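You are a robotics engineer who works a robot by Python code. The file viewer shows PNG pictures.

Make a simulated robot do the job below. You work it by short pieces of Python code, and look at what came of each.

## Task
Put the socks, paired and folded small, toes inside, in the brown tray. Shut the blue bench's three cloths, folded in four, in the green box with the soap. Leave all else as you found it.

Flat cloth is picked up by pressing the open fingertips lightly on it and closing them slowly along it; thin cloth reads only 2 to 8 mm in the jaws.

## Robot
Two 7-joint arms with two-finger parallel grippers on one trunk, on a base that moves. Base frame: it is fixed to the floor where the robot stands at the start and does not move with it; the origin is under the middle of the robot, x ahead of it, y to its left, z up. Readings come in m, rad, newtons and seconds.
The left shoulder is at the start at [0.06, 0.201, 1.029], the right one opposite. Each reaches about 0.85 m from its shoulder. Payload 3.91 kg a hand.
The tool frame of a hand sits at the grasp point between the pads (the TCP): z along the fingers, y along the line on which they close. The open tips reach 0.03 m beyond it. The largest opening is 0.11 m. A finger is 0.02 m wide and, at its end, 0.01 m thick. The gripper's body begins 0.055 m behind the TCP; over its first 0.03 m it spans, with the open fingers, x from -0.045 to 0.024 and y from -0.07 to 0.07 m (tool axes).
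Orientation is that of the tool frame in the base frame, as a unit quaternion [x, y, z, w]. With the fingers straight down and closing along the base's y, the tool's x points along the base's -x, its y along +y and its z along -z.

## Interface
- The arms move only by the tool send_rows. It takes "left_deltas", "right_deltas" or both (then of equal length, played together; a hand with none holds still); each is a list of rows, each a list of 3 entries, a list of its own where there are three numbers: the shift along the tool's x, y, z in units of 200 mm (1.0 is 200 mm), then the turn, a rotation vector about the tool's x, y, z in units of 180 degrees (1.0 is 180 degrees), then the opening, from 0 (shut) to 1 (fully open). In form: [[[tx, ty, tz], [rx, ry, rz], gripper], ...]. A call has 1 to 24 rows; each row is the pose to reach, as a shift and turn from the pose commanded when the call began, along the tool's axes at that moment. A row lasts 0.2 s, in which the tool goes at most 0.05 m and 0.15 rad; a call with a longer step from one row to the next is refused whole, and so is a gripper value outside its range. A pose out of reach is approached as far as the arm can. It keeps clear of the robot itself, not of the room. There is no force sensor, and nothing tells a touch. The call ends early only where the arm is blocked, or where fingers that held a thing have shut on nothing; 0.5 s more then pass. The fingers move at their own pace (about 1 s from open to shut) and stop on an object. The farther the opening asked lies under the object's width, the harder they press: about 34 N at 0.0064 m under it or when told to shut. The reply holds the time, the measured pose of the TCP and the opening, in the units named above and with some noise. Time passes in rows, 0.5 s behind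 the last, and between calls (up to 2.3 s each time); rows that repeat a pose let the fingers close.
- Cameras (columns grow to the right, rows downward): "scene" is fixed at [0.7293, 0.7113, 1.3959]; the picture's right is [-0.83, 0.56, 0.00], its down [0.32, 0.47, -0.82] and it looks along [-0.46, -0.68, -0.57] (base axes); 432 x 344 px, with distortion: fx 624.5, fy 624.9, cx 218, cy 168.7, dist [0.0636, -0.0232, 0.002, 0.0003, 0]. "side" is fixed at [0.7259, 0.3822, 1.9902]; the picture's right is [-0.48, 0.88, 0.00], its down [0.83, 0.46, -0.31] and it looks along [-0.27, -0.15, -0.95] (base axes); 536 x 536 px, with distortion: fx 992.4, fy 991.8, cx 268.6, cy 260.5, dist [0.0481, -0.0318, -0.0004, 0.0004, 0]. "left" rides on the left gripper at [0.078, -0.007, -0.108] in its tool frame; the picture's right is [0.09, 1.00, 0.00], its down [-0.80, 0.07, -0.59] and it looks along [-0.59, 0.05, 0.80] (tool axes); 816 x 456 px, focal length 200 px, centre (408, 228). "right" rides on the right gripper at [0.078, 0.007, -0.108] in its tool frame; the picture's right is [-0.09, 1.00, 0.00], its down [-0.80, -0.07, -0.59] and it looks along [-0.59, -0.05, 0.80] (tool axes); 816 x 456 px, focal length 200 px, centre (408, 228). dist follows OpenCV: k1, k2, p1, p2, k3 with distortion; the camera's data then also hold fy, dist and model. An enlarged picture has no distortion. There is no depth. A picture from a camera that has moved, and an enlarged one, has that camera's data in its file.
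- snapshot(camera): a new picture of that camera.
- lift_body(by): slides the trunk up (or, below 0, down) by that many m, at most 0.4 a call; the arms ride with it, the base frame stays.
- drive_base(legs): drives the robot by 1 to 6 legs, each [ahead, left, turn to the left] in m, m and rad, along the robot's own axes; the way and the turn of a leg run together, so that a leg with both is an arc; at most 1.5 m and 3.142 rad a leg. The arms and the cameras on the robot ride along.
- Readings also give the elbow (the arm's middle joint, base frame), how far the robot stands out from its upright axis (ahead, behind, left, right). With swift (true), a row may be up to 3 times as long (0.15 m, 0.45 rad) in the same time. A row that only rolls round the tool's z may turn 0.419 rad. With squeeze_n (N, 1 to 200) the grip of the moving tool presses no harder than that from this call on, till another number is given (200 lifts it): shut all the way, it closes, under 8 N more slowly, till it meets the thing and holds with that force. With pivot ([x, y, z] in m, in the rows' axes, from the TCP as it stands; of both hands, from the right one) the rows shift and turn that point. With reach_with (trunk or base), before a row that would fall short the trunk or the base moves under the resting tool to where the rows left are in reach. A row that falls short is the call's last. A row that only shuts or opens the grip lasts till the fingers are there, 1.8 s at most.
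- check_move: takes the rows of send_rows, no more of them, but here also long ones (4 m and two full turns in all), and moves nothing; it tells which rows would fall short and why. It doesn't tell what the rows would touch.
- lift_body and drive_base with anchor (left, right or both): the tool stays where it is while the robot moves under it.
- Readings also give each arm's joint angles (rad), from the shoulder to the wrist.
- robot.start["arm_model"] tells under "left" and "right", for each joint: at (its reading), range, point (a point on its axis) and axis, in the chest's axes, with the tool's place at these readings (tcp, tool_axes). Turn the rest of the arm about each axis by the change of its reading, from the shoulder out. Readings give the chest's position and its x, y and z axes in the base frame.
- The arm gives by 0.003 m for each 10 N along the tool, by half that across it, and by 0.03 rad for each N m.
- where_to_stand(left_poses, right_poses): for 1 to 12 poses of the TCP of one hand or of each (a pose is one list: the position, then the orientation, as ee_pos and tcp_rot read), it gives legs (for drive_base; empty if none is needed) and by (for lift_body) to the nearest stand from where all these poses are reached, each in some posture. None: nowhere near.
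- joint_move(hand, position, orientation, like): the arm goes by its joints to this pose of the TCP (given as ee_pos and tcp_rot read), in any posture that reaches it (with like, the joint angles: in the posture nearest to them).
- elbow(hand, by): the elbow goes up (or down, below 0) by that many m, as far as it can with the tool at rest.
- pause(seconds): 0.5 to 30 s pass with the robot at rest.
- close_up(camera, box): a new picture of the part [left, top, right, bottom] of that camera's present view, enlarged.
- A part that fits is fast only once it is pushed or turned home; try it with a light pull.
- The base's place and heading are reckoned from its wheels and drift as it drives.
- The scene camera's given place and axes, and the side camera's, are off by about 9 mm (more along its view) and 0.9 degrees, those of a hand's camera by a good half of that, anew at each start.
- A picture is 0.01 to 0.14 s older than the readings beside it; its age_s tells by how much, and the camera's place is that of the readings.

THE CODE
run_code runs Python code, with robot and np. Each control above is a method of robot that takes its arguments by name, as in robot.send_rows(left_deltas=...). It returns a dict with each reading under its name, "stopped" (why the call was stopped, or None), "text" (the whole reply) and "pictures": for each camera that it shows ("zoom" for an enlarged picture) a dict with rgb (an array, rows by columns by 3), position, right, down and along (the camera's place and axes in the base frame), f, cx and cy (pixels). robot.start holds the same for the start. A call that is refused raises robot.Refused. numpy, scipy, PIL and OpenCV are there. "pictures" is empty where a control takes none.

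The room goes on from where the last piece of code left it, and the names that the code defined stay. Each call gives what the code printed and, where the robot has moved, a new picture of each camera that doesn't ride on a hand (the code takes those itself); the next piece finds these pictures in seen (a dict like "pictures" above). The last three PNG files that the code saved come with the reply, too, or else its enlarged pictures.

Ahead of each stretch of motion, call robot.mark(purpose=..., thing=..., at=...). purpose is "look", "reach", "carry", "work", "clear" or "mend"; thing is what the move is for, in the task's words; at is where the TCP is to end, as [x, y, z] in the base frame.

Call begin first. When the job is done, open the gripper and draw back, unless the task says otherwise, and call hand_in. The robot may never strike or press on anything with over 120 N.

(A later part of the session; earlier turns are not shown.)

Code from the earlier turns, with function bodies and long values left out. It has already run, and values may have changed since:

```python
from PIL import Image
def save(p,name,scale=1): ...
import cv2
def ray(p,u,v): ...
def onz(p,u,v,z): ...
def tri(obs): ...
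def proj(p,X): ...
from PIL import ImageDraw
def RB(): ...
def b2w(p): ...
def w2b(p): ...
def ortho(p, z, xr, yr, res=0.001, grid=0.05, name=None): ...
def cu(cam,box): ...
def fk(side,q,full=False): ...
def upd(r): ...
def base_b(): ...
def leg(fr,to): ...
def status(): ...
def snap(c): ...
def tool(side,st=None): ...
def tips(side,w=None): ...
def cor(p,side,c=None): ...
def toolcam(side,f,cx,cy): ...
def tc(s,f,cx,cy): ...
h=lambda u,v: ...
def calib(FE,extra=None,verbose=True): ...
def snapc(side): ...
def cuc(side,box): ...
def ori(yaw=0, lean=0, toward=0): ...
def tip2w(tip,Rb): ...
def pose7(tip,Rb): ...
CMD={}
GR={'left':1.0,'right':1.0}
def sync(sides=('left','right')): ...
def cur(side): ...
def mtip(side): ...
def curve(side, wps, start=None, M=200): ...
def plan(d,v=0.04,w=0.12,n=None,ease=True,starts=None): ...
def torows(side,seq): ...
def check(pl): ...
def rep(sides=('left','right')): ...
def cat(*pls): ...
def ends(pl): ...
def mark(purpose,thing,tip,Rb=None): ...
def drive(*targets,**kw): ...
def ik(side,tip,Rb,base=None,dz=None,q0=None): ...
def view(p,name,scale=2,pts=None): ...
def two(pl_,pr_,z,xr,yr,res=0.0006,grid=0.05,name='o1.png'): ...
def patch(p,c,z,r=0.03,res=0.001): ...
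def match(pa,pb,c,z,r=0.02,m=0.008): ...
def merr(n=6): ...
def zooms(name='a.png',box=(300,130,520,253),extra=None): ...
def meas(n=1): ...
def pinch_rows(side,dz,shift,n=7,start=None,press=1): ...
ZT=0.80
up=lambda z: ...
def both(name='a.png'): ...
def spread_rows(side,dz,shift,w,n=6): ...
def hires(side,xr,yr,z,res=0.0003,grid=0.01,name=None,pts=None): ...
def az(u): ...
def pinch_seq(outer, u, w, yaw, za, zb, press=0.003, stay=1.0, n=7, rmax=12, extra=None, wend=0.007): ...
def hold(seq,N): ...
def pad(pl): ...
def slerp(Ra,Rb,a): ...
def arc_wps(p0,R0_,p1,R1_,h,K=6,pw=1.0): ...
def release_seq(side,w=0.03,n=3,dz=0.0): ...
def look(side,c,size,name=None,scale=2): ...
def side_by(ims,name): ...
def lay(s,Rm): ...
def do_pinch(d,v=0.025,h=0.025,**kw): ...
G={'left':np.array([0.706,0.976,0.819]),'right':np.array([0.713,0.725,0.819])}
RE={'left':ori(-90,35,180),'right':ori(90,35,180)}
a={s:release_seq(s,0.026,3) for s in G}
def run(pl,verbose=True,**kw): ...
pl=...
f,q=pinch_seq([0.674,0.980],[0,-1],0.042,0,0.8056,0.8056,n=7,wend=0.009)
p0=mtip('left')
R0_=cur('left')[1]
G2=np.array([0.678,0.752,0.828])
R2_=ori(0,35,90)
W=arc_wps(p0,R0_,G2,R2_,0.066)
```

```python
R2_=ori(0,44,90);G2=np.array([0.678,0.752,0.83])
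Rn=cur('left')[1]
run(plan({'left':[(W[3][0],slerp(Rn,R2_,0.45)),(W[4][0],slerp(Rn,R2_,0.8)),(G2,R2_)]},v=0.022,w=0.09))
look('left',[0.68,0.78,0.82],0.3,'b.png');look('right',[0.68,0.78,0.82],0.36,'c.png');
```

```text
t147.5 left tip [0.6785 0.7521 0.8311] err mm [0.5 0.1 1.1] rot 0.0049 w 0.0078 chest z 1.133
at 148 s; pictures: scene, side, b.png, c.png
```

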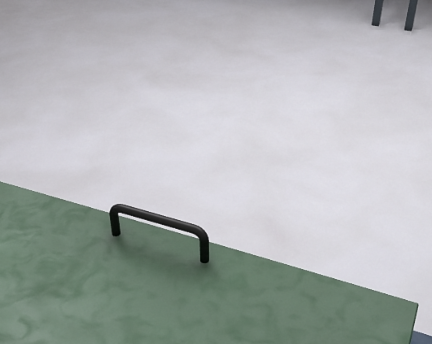

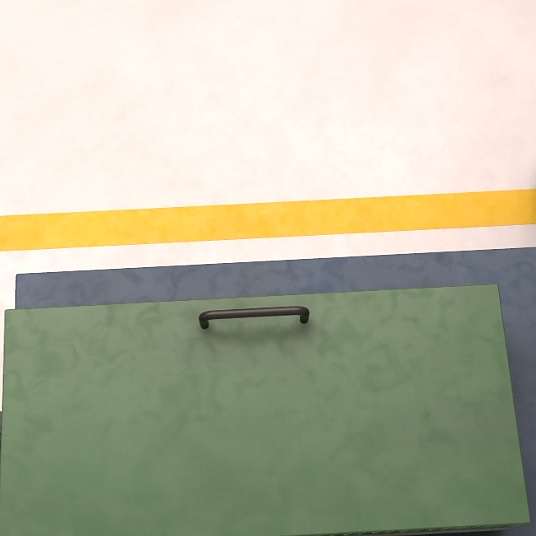

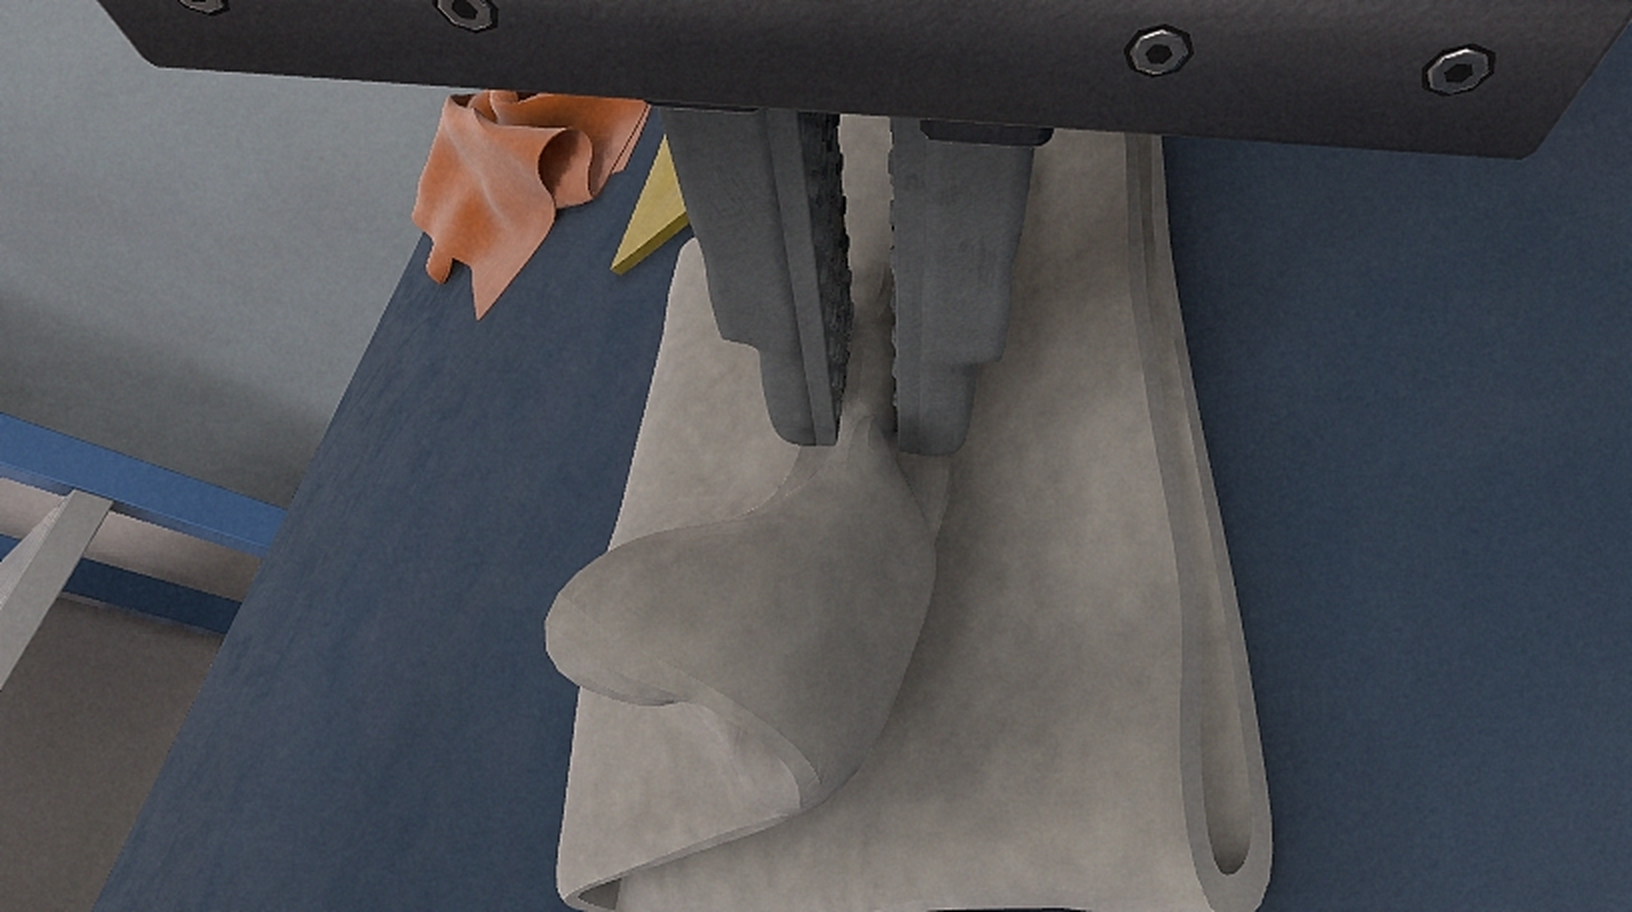

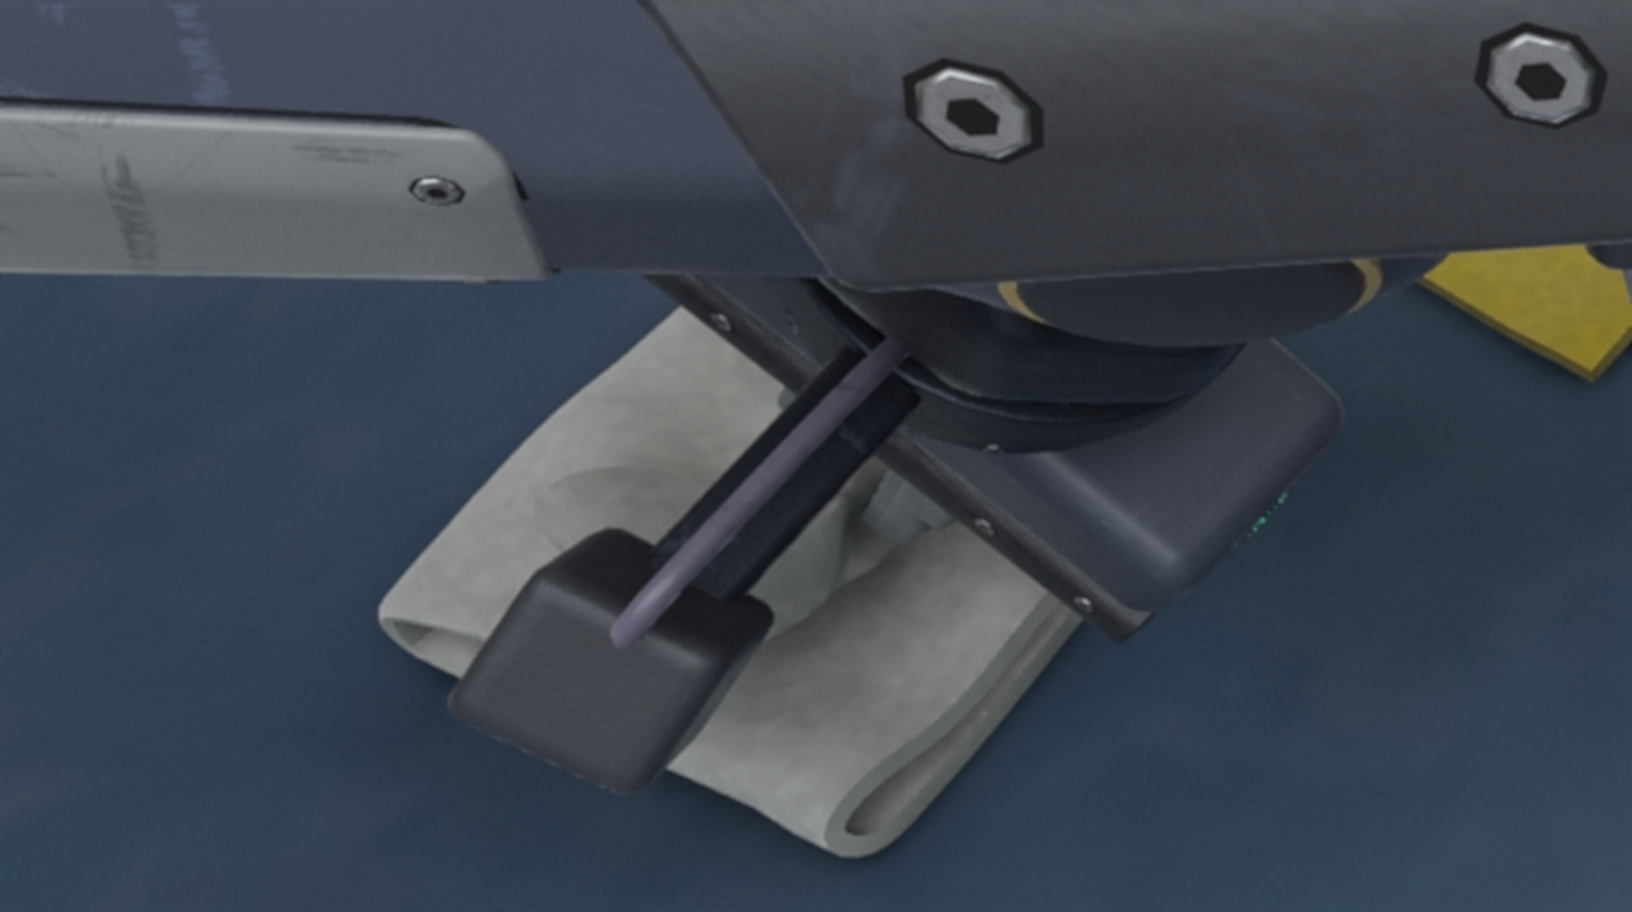

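```python
mark('clear','white cloth',[0.678,0.78,0.90])
a={'left':[(G2+[0,0,0.002],R2_,0.024)]*3}
pl=cat(a,plan({'left':[(G2+[0,-0.03,0.012],R2_),(G2+[0,-0.045,0.045],ori(0,35,90)),([0.678,0.77,0.905],ori(0,8,90),0.055)]},starts=ends(a),v=0.024,w=0.11))
run(pl)
hires('left',(0.58,0.78),(0.66,0.90),ZT+0.018,res=0.0002,name='o1.png')
look('left',[0.68,0.78,0.82],0.3,'b.png');look('right',[0.68,0.78,0.82],0.36,'c.png');
```

```text
Traceback (most recent call last):
  File "code53", line 5, in <module>
    run(pl)
    ~~~^^^^
  File "code50", line 6, in run
    if 'every row is in reach' not in c['text'] and not kw.pop('force',False): raise RuntimeError(c['text'])
                                                                               ^^^^^^^^^^^^^^^^^^^^^^^^^^^^^
RuntimeError: left hand would fall short: row 5 (row 5: joint 4 at its end (1 is at the shoulder); short by 0.012 m and 0.0 rad; another posture of the arm reaches the last pose; with reach_with the robot looks for a place from which the rows are in reach)
at 148 s; pictures: scene, side
```

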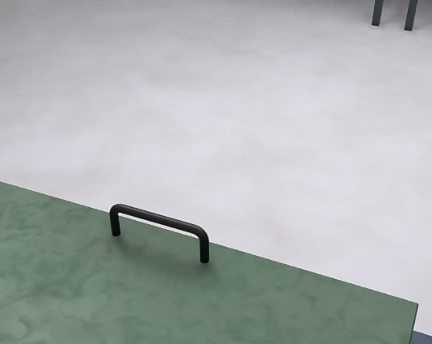

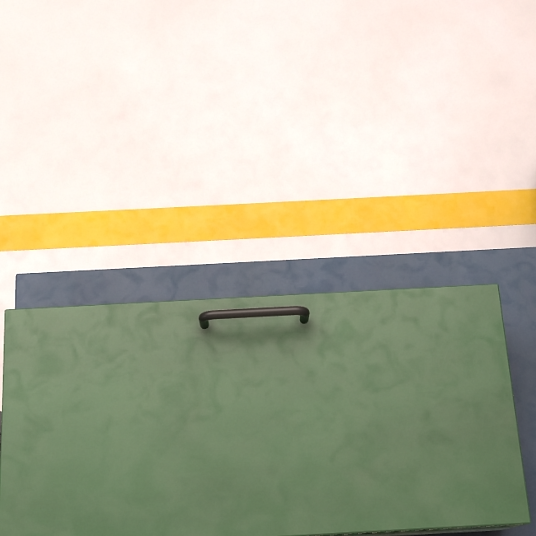

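```python
pl=cat(a,plan({'left':[(G2+[0,-0.028,0.010],ori(0,35,90)),(G2+[0,-0.042,0.042],ori(0,24,90)),([0.678,0.77,0.905],ori(0,4,90),0.055)]},starts=ends(a),v=0.024,w=0.11))
run(pl)
hires('left',(0.58,0.78),(0.66,0.90),ZT+0.018,res=0.0002,name='o1.png')
look('left',[0.68,0.78,0.82],0.3,'b.png');look('right',[0.68,0.78,0.82],0.36,'c.png');
```

```text
t150.2 left tip [0.6774 0.7702 0.9054] err mm [-0.6  0.2  0.4] rot 0.0019 w 0.0548 chest z 1.1329
at 150 s; pictures: scene, side, o1.png, b.png, c.png
```

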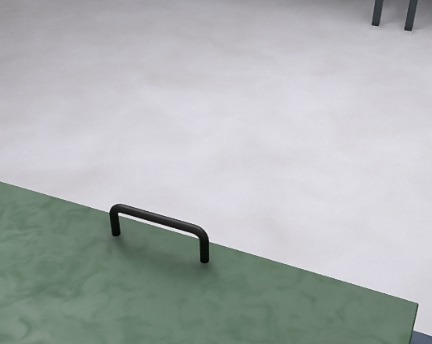

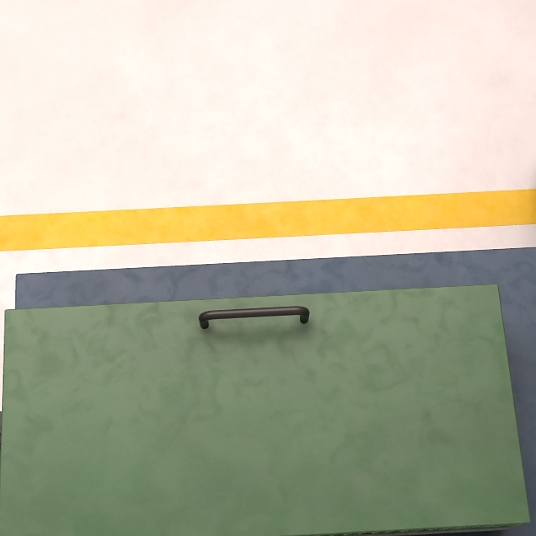

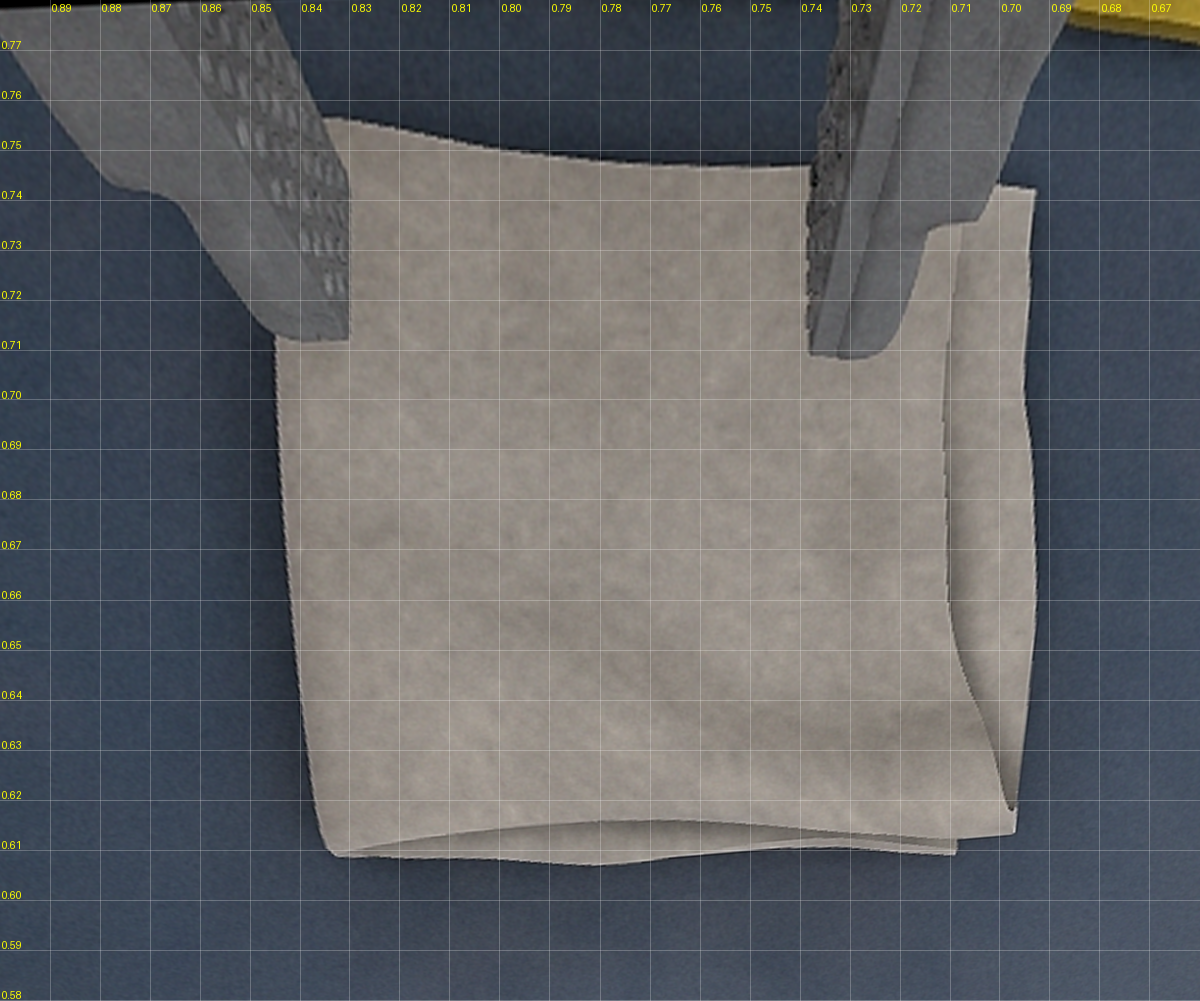

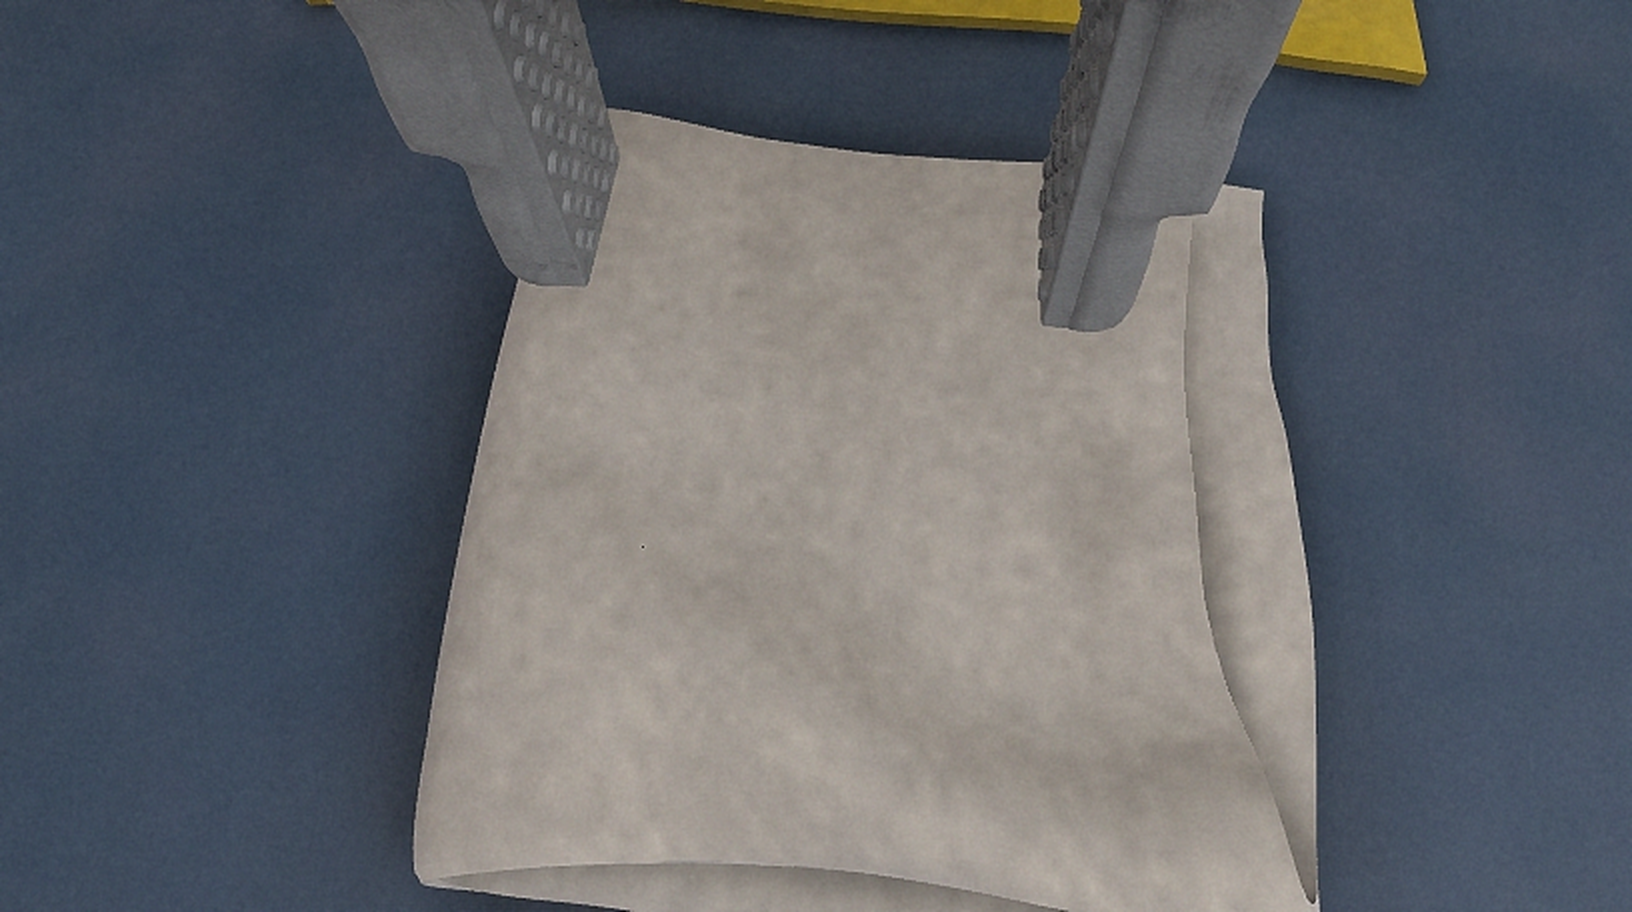

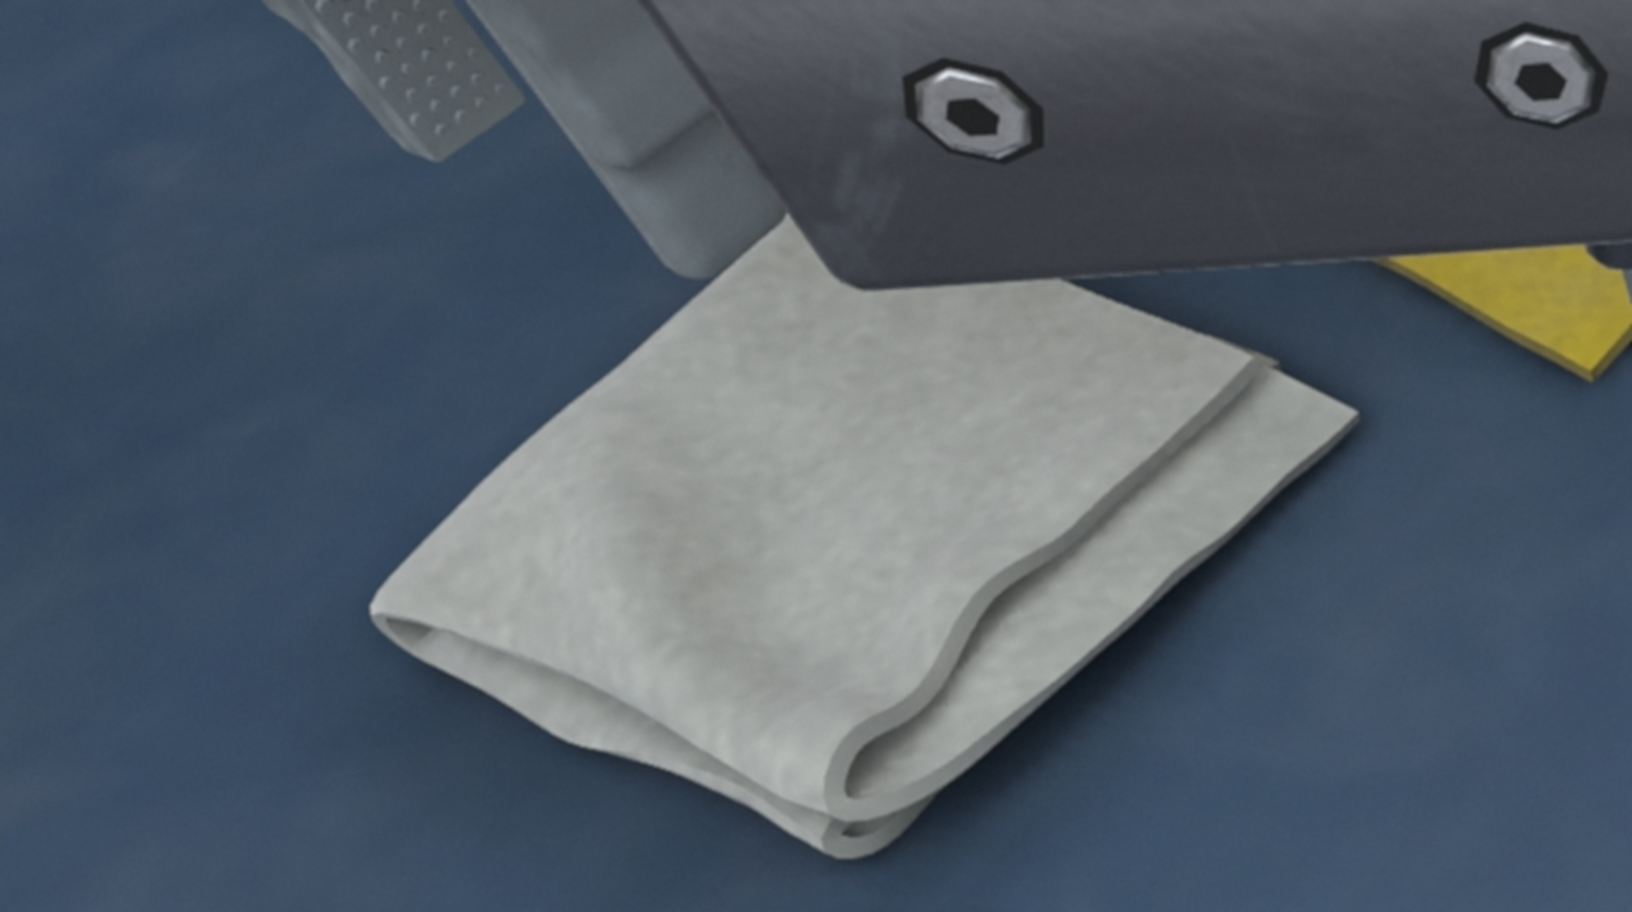

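```python
first,seq=pinch_seq([0.678,0.849],[0.07,-1],0.05,4,0.8005,0.8105,press=0.003,rmax=20,wend=0.016)
mark('reach','white cloth',seq[-1][0])
a=plan({'left':[(first[0]+up(0.04),first[1],first[2]),(first[0],)]},v=0.028)['left']
run({'left':a+[a[-1]]+seq+[seq[-1]]},squeeze_n=15)
look('left',[0.68,0.80,0.81],0.26,'a.png')
p,Rb=cur('left')
mark('carry','white cloth',[0.64,0.10,0.82])
run(plan({'left':[(p+[0,-0.012,0.055],Rb),(p+[0,-0.02,0.13],Rb)]},v=0.03))
look('left',[0.68,0.78,0.9],0.3,'b.png');look('right',[0.68,0.78,0.9],0.36,'c.png');
```

```text
t154.8 left tip [0.6814 0.8072 0.8077] err mm [0.5 0.1 3.3] rot 0.0025 w 0.016 chest z 1.133
 t157.2 left tip [0.6817 0.7866 0.9342] err mm [ 0.7 -0.5 -0.3] rot 0.0054 w 0.0136 chest z 1.1335
at 158 s; pictures: scene, side, a.png, b.png, c.png
```

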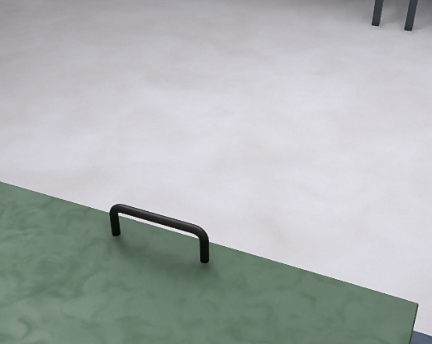

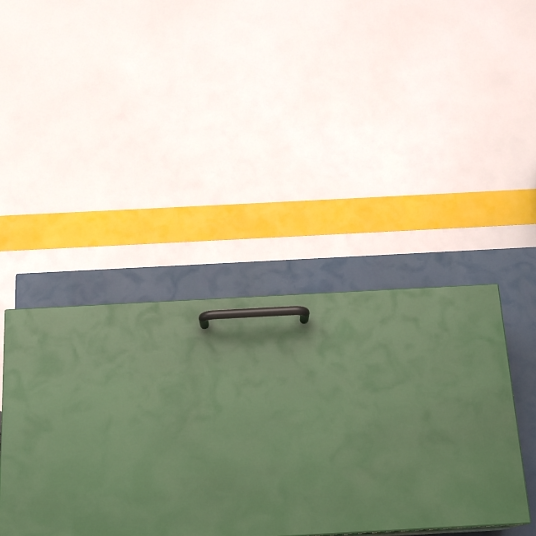

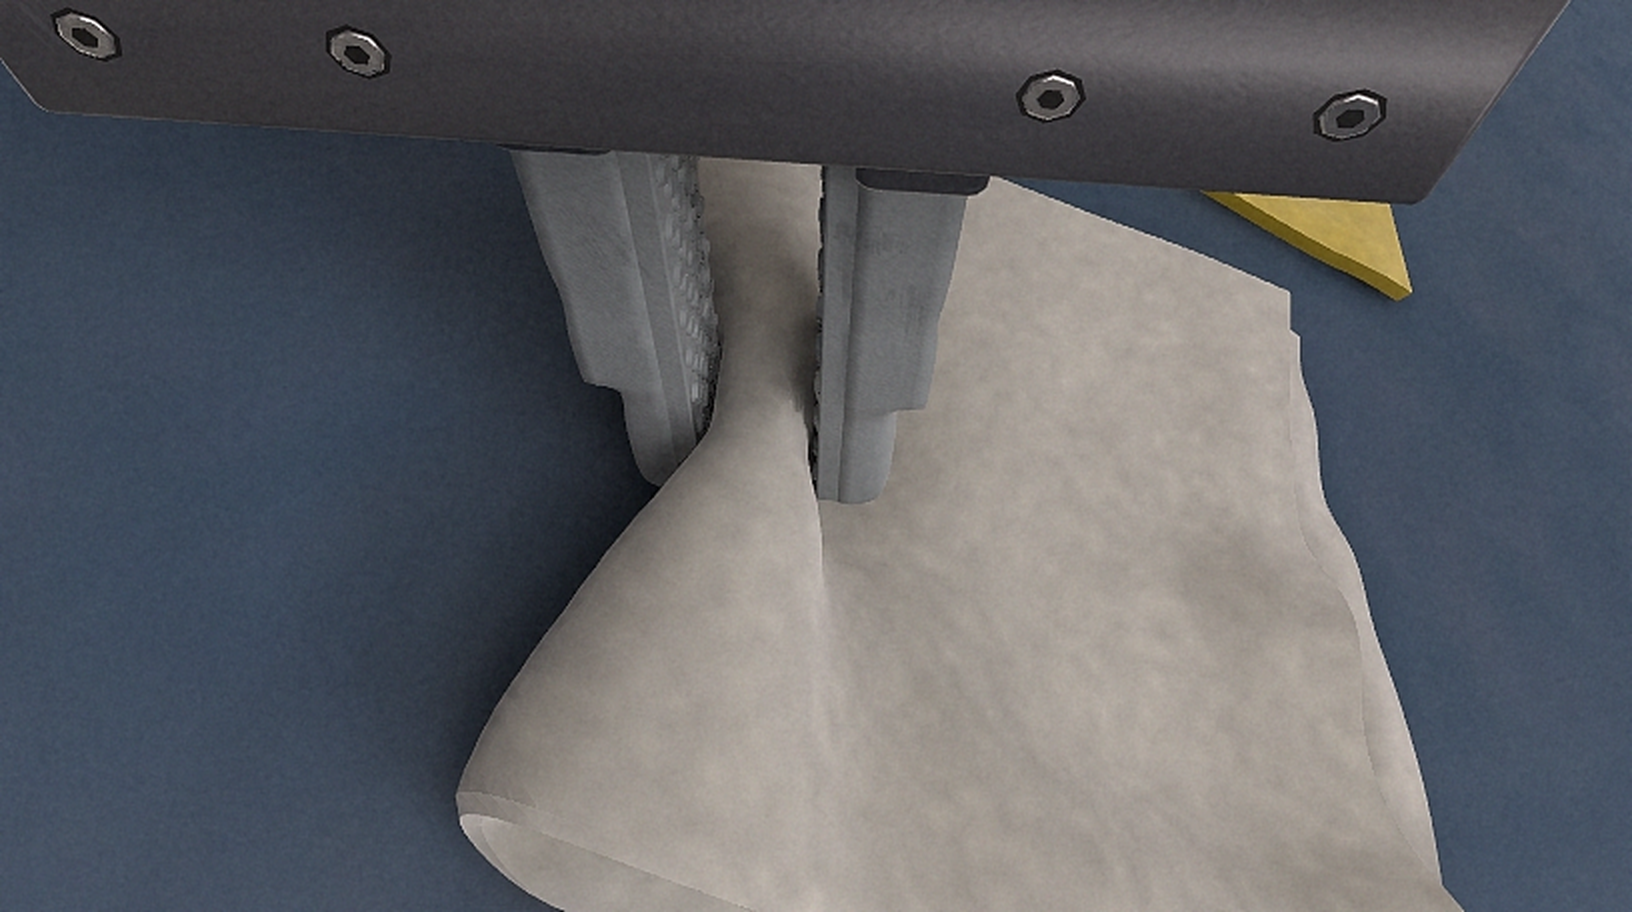

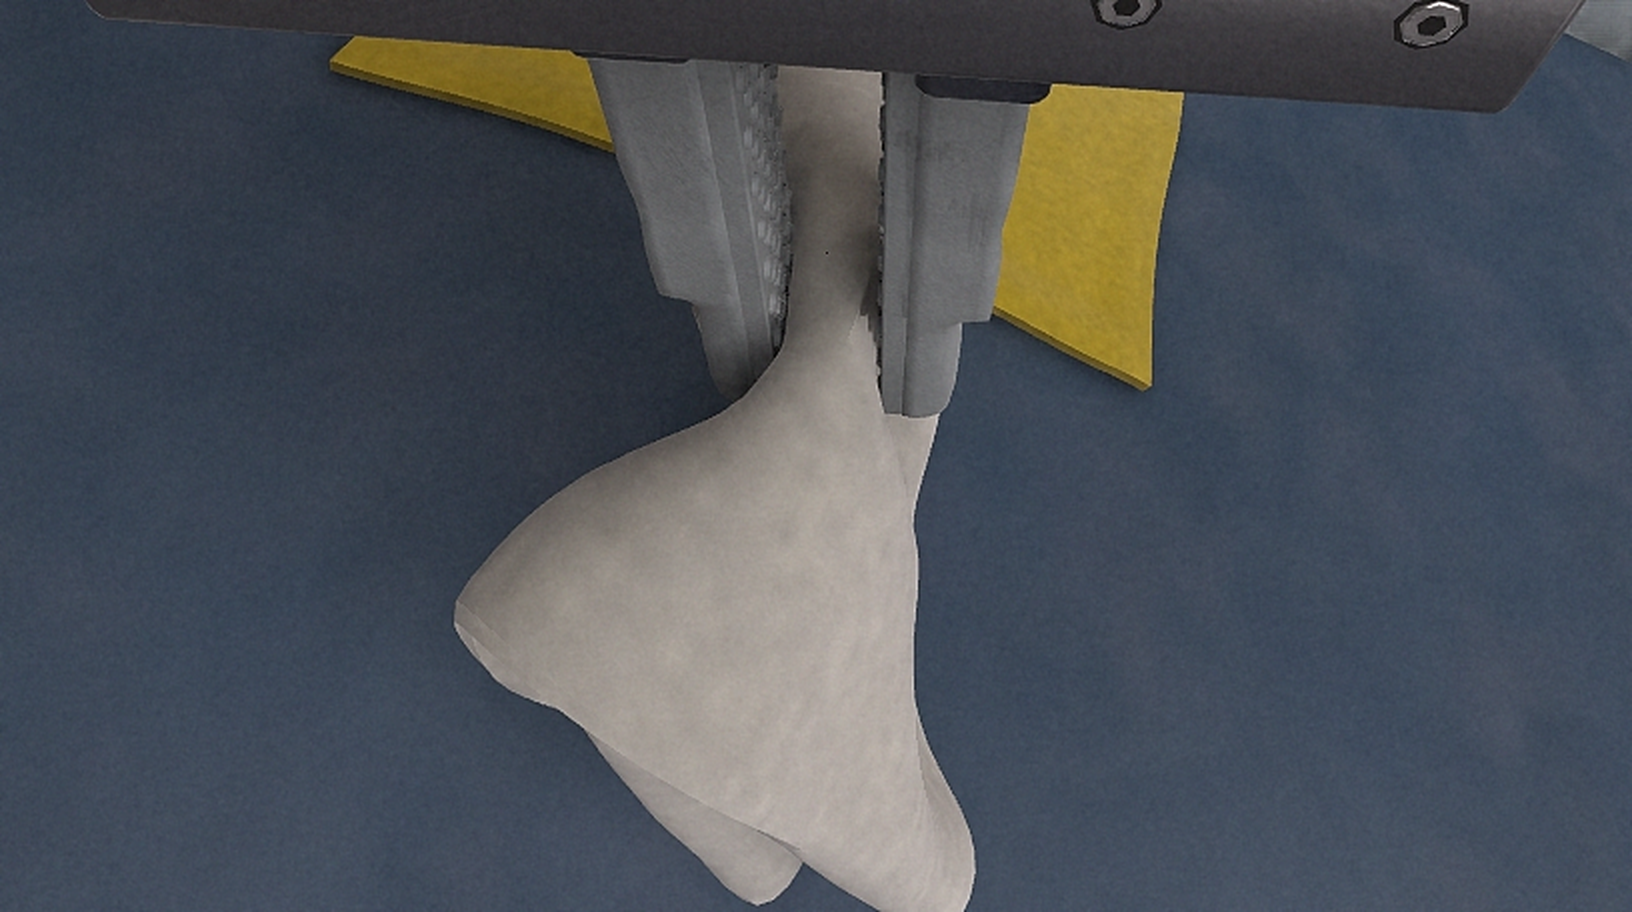

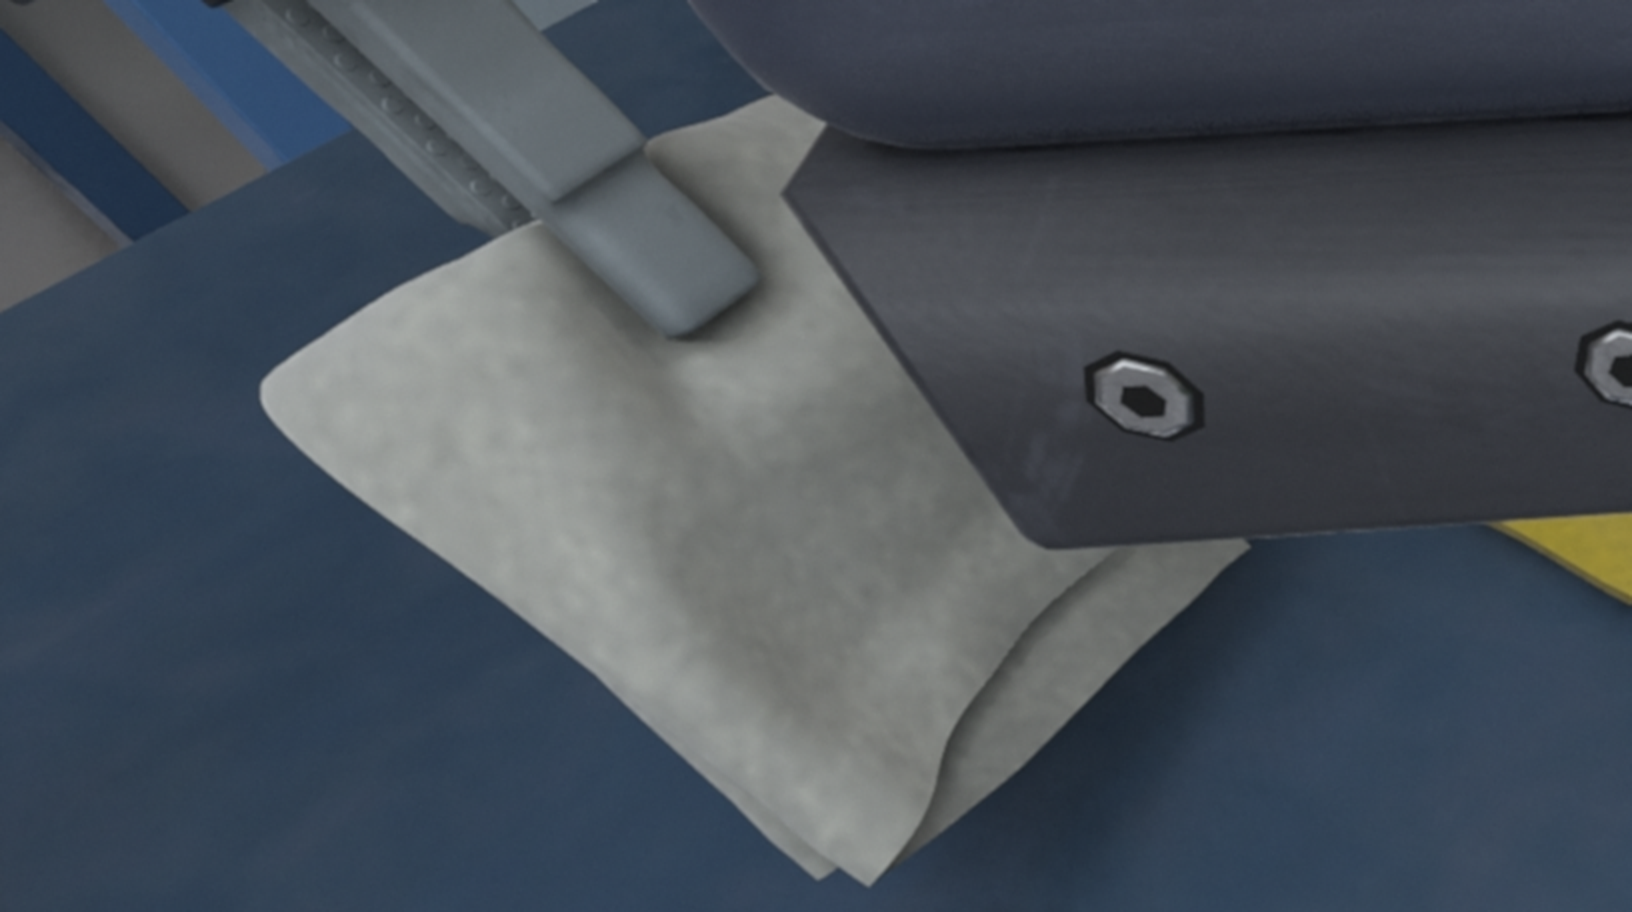

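```python
D=[0.275,0.25,0];b=base_b()
off=np.array([b[0]-D[0],b[1]-D[1],0])
mark('carry','white cloth',[0.66,0.43,1.06])
pl=plan({'left':[(np.array([0.66,0.43,1.06])+off,ori(0,15,-90))],'right':[(np.array([0.56,-0.055,1.04])+off,ori(90),0.04)]},v=0.035,w=0.12)
run(pl)
drive(D)
l,r=snapc('left'),snapc('right');view(l,'left.png');view(r,'right.png')
```

```text
t161.5 left tip [0.5491 0.9967 1.0606] err mm [ 0.7 -0.3  0.6] rot 0.0066 w 0.0136 chest z 1.1335
 t161.5 right tip [0.447  0.5124 1.0401] err mm [-1.4  0.4  0.1] rot 0.0022 w 0.0386 chest z 1.1335
t 164.8 stopped None base [ 0.2738  0.2552 -0.0018] chest z 1.1335
  left [0.6603 0.4383 1.0899] w 0.0136 q [-0.003, 0.197, 0.054, 1.962, -0.12, 0.991, 0.124] elb [0.4005 0.5658 1.445 ]
  right [ 0.5584 -0.0534  1.0699] w 0.0386 q [0.494, -0.106, 0.26, 2.241, -0.384, 0.955, -1.592] elb [ 0.3026 -0.0494  1.455 ]
at 165 s; pictures: scene, side, left.png, right.png
```

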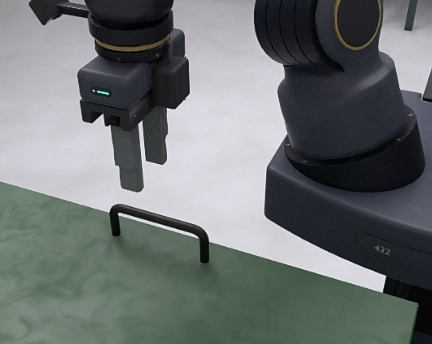

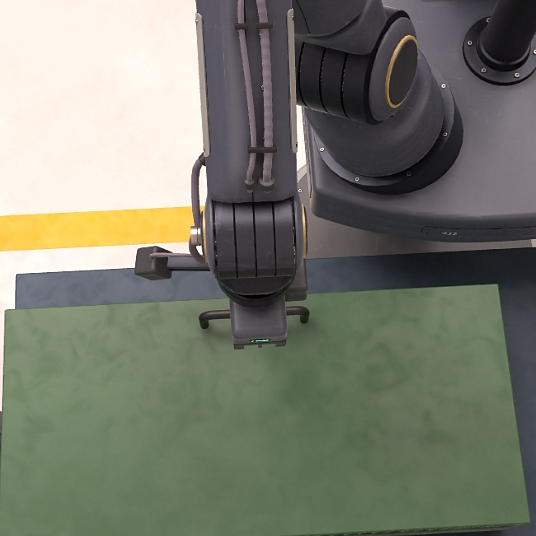

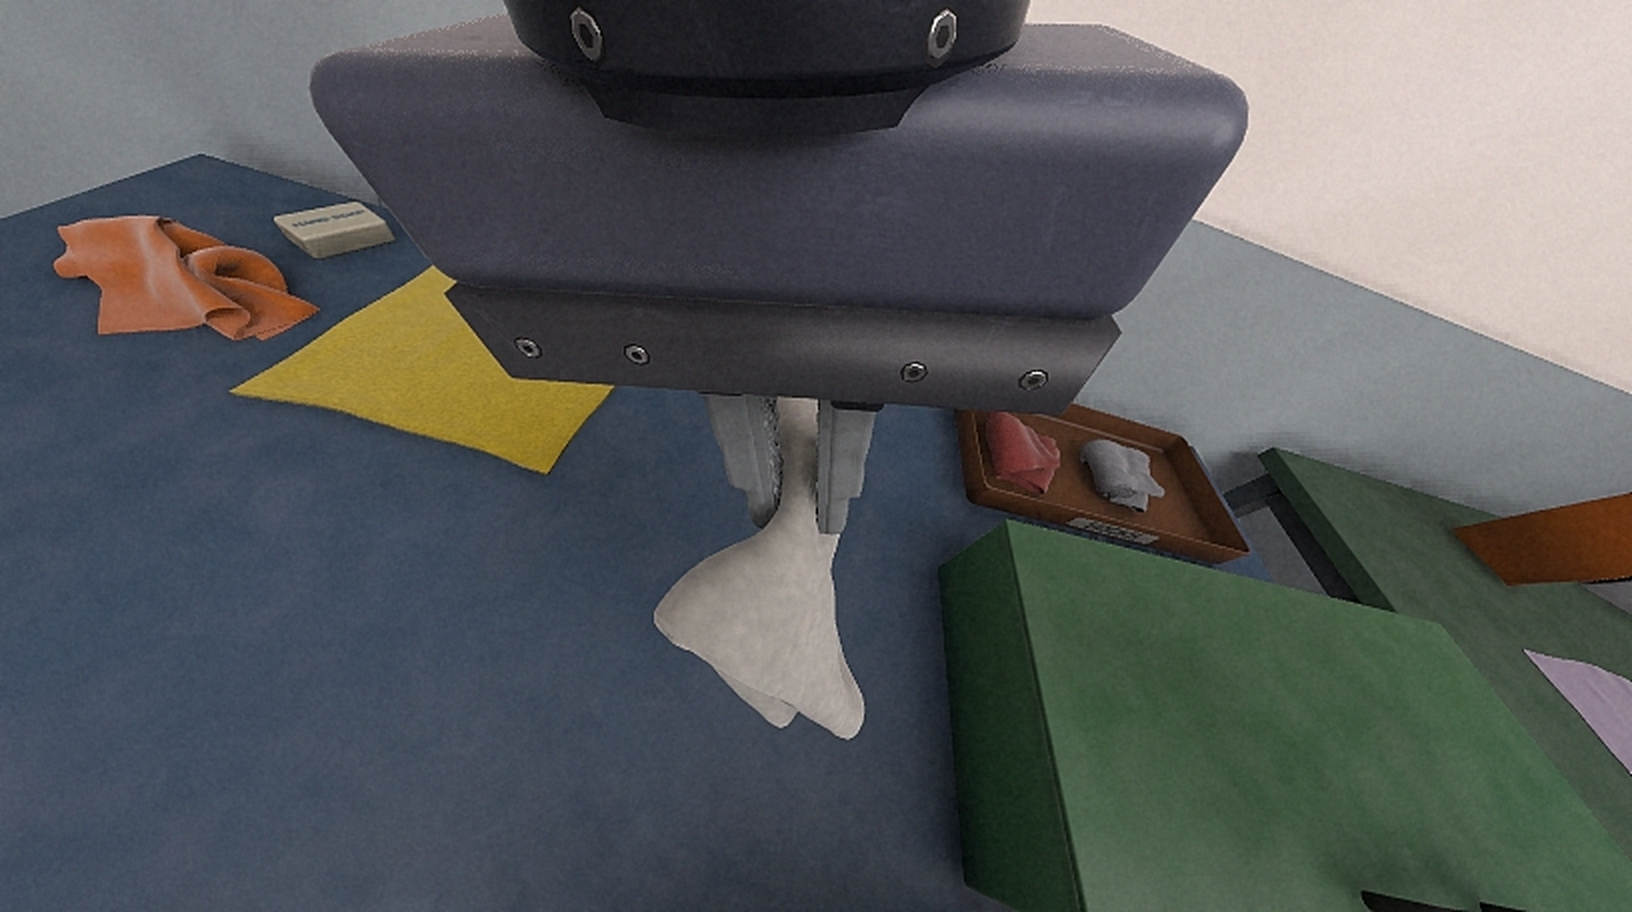

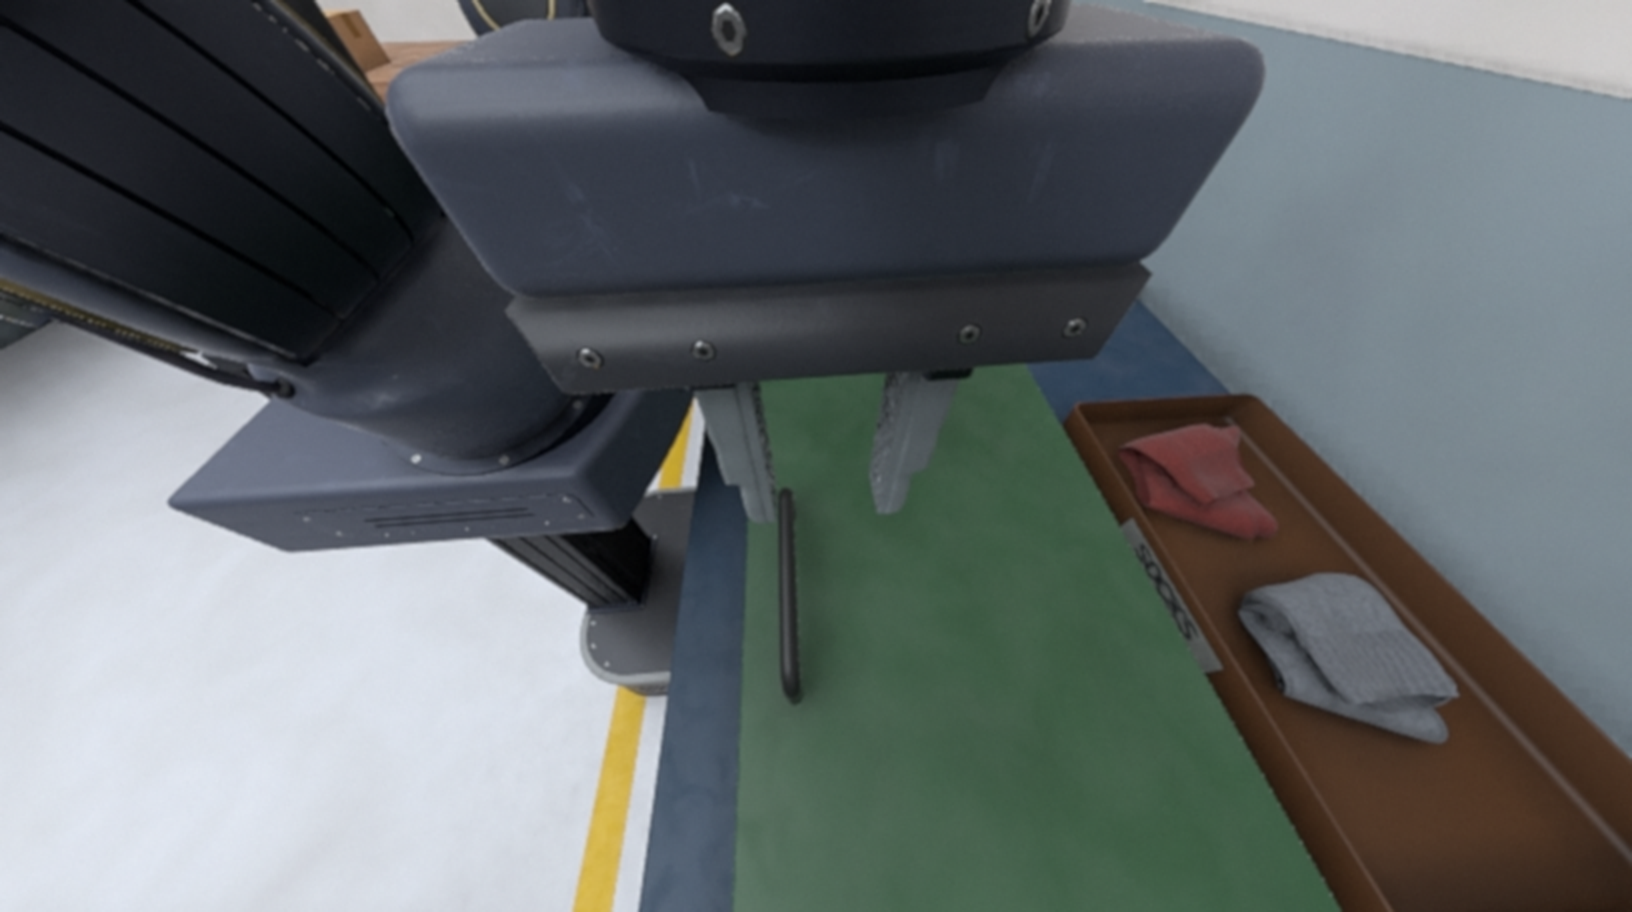

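```python
def plane_view(p,O,U,V,ur,vr,res=0.0003,grid=0.01,name=None):
    us=np.arange(ur[0],ur[1],res);vs=np.arange(vr[1],vr[0],-res);Ug,Vg=np.meshgrid(us,vs)
    W=b2w(np.array(O)+Ug[...,None]*np.array(U)+Vg[...,None]*np.array(V));uv,zz=proj(p,W);uv[zz<0.01]=-10
    im=Image.fromarray(cv2.remap(p['rgb'].astype(np.uint8),uv[...,0].astype(np.float32),uv[...,1].astype(np.float32),cv2.INTER_CUBIC));d=ImageDraw.Draw(im,'RGBA')
    for x in np.arange(np.ceil(ur[0]/grid),ur[1]/grid)*grid:
        c=(x-ur[0])/res;d.line([(c,0),(c,im.height)],fill=(255,255,255,50));d.text((c+2,2),'%.2f'%x,fill=(255,255,0,255))
    for y in np.arange(np.ceil(vr[0]/grid),vr[1]/grid)*grid:
        r_=(vr[1]-y)/res;d.line([(0,r_),(im.width,r_)],fill=(255,255,255,50));d.text((2,r_-11),'%.2f'%y,fill=(255,255,0,255))
    if name: im.save(name)
    return im
def zoom_at(side,pts,m=6):
    p=snapc(side);uv,zz=proj(p,b2w(np.array(pts,float)))
    return cuc(side,[max(0,uv[:,0].min()-m),max(0,uv[:,1].min()-m),min(816,uv[:,0].max()+m),min(456,uv[:,1].max()+m)])
for nm,uv in dict(bl=(1631-939,911-568),fl=(1631-965,911-884)).items(): print(nm,w2b(onz(l,uv[0]/2,uv[1]/2,0.8)))
Yl=w2b(onz(l,(1631-939)/2,(911-568)/2,0.8))[1]
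z=zoom_at('left',[[0.72,Yl,0.89],[0.8,Yl,0.95],[0.72,Yl,0.95],[0.8,Yl,0.89]])
a=plane_view(z,[0,Yl,0],[1,0,0],[0,0,1],(0.70,0.80),(0.88,0.95),res=0.000125)
b=hires('right',(0.49,0.59),(-0.13,0.02),0.927,res=0.00018)
side_by([a,b],'a.png')
ortho(r,0.927,(0.48,0.81),(-0.2,0.25),0.0004,0.02,'o1.png')
z1=robot.close_up(camera='scene',box=[90,170,230,280])['pictures']['zoom']
z2=robot.close_up(camera='side',box=[440,470,536,536])['pictures']['zoom']
side_by([Image.fromarray(z1['rgb']).resize((864,688)),Image.fromarray(z2['rgb']).resize((688,688))],'b.png')
```

```text
bl [0.7695 0.213  0.8   ]
fl [0.5141 0.2175 0.8   ]
at 165 s; pictures: a.png, o1.png, b.png
```

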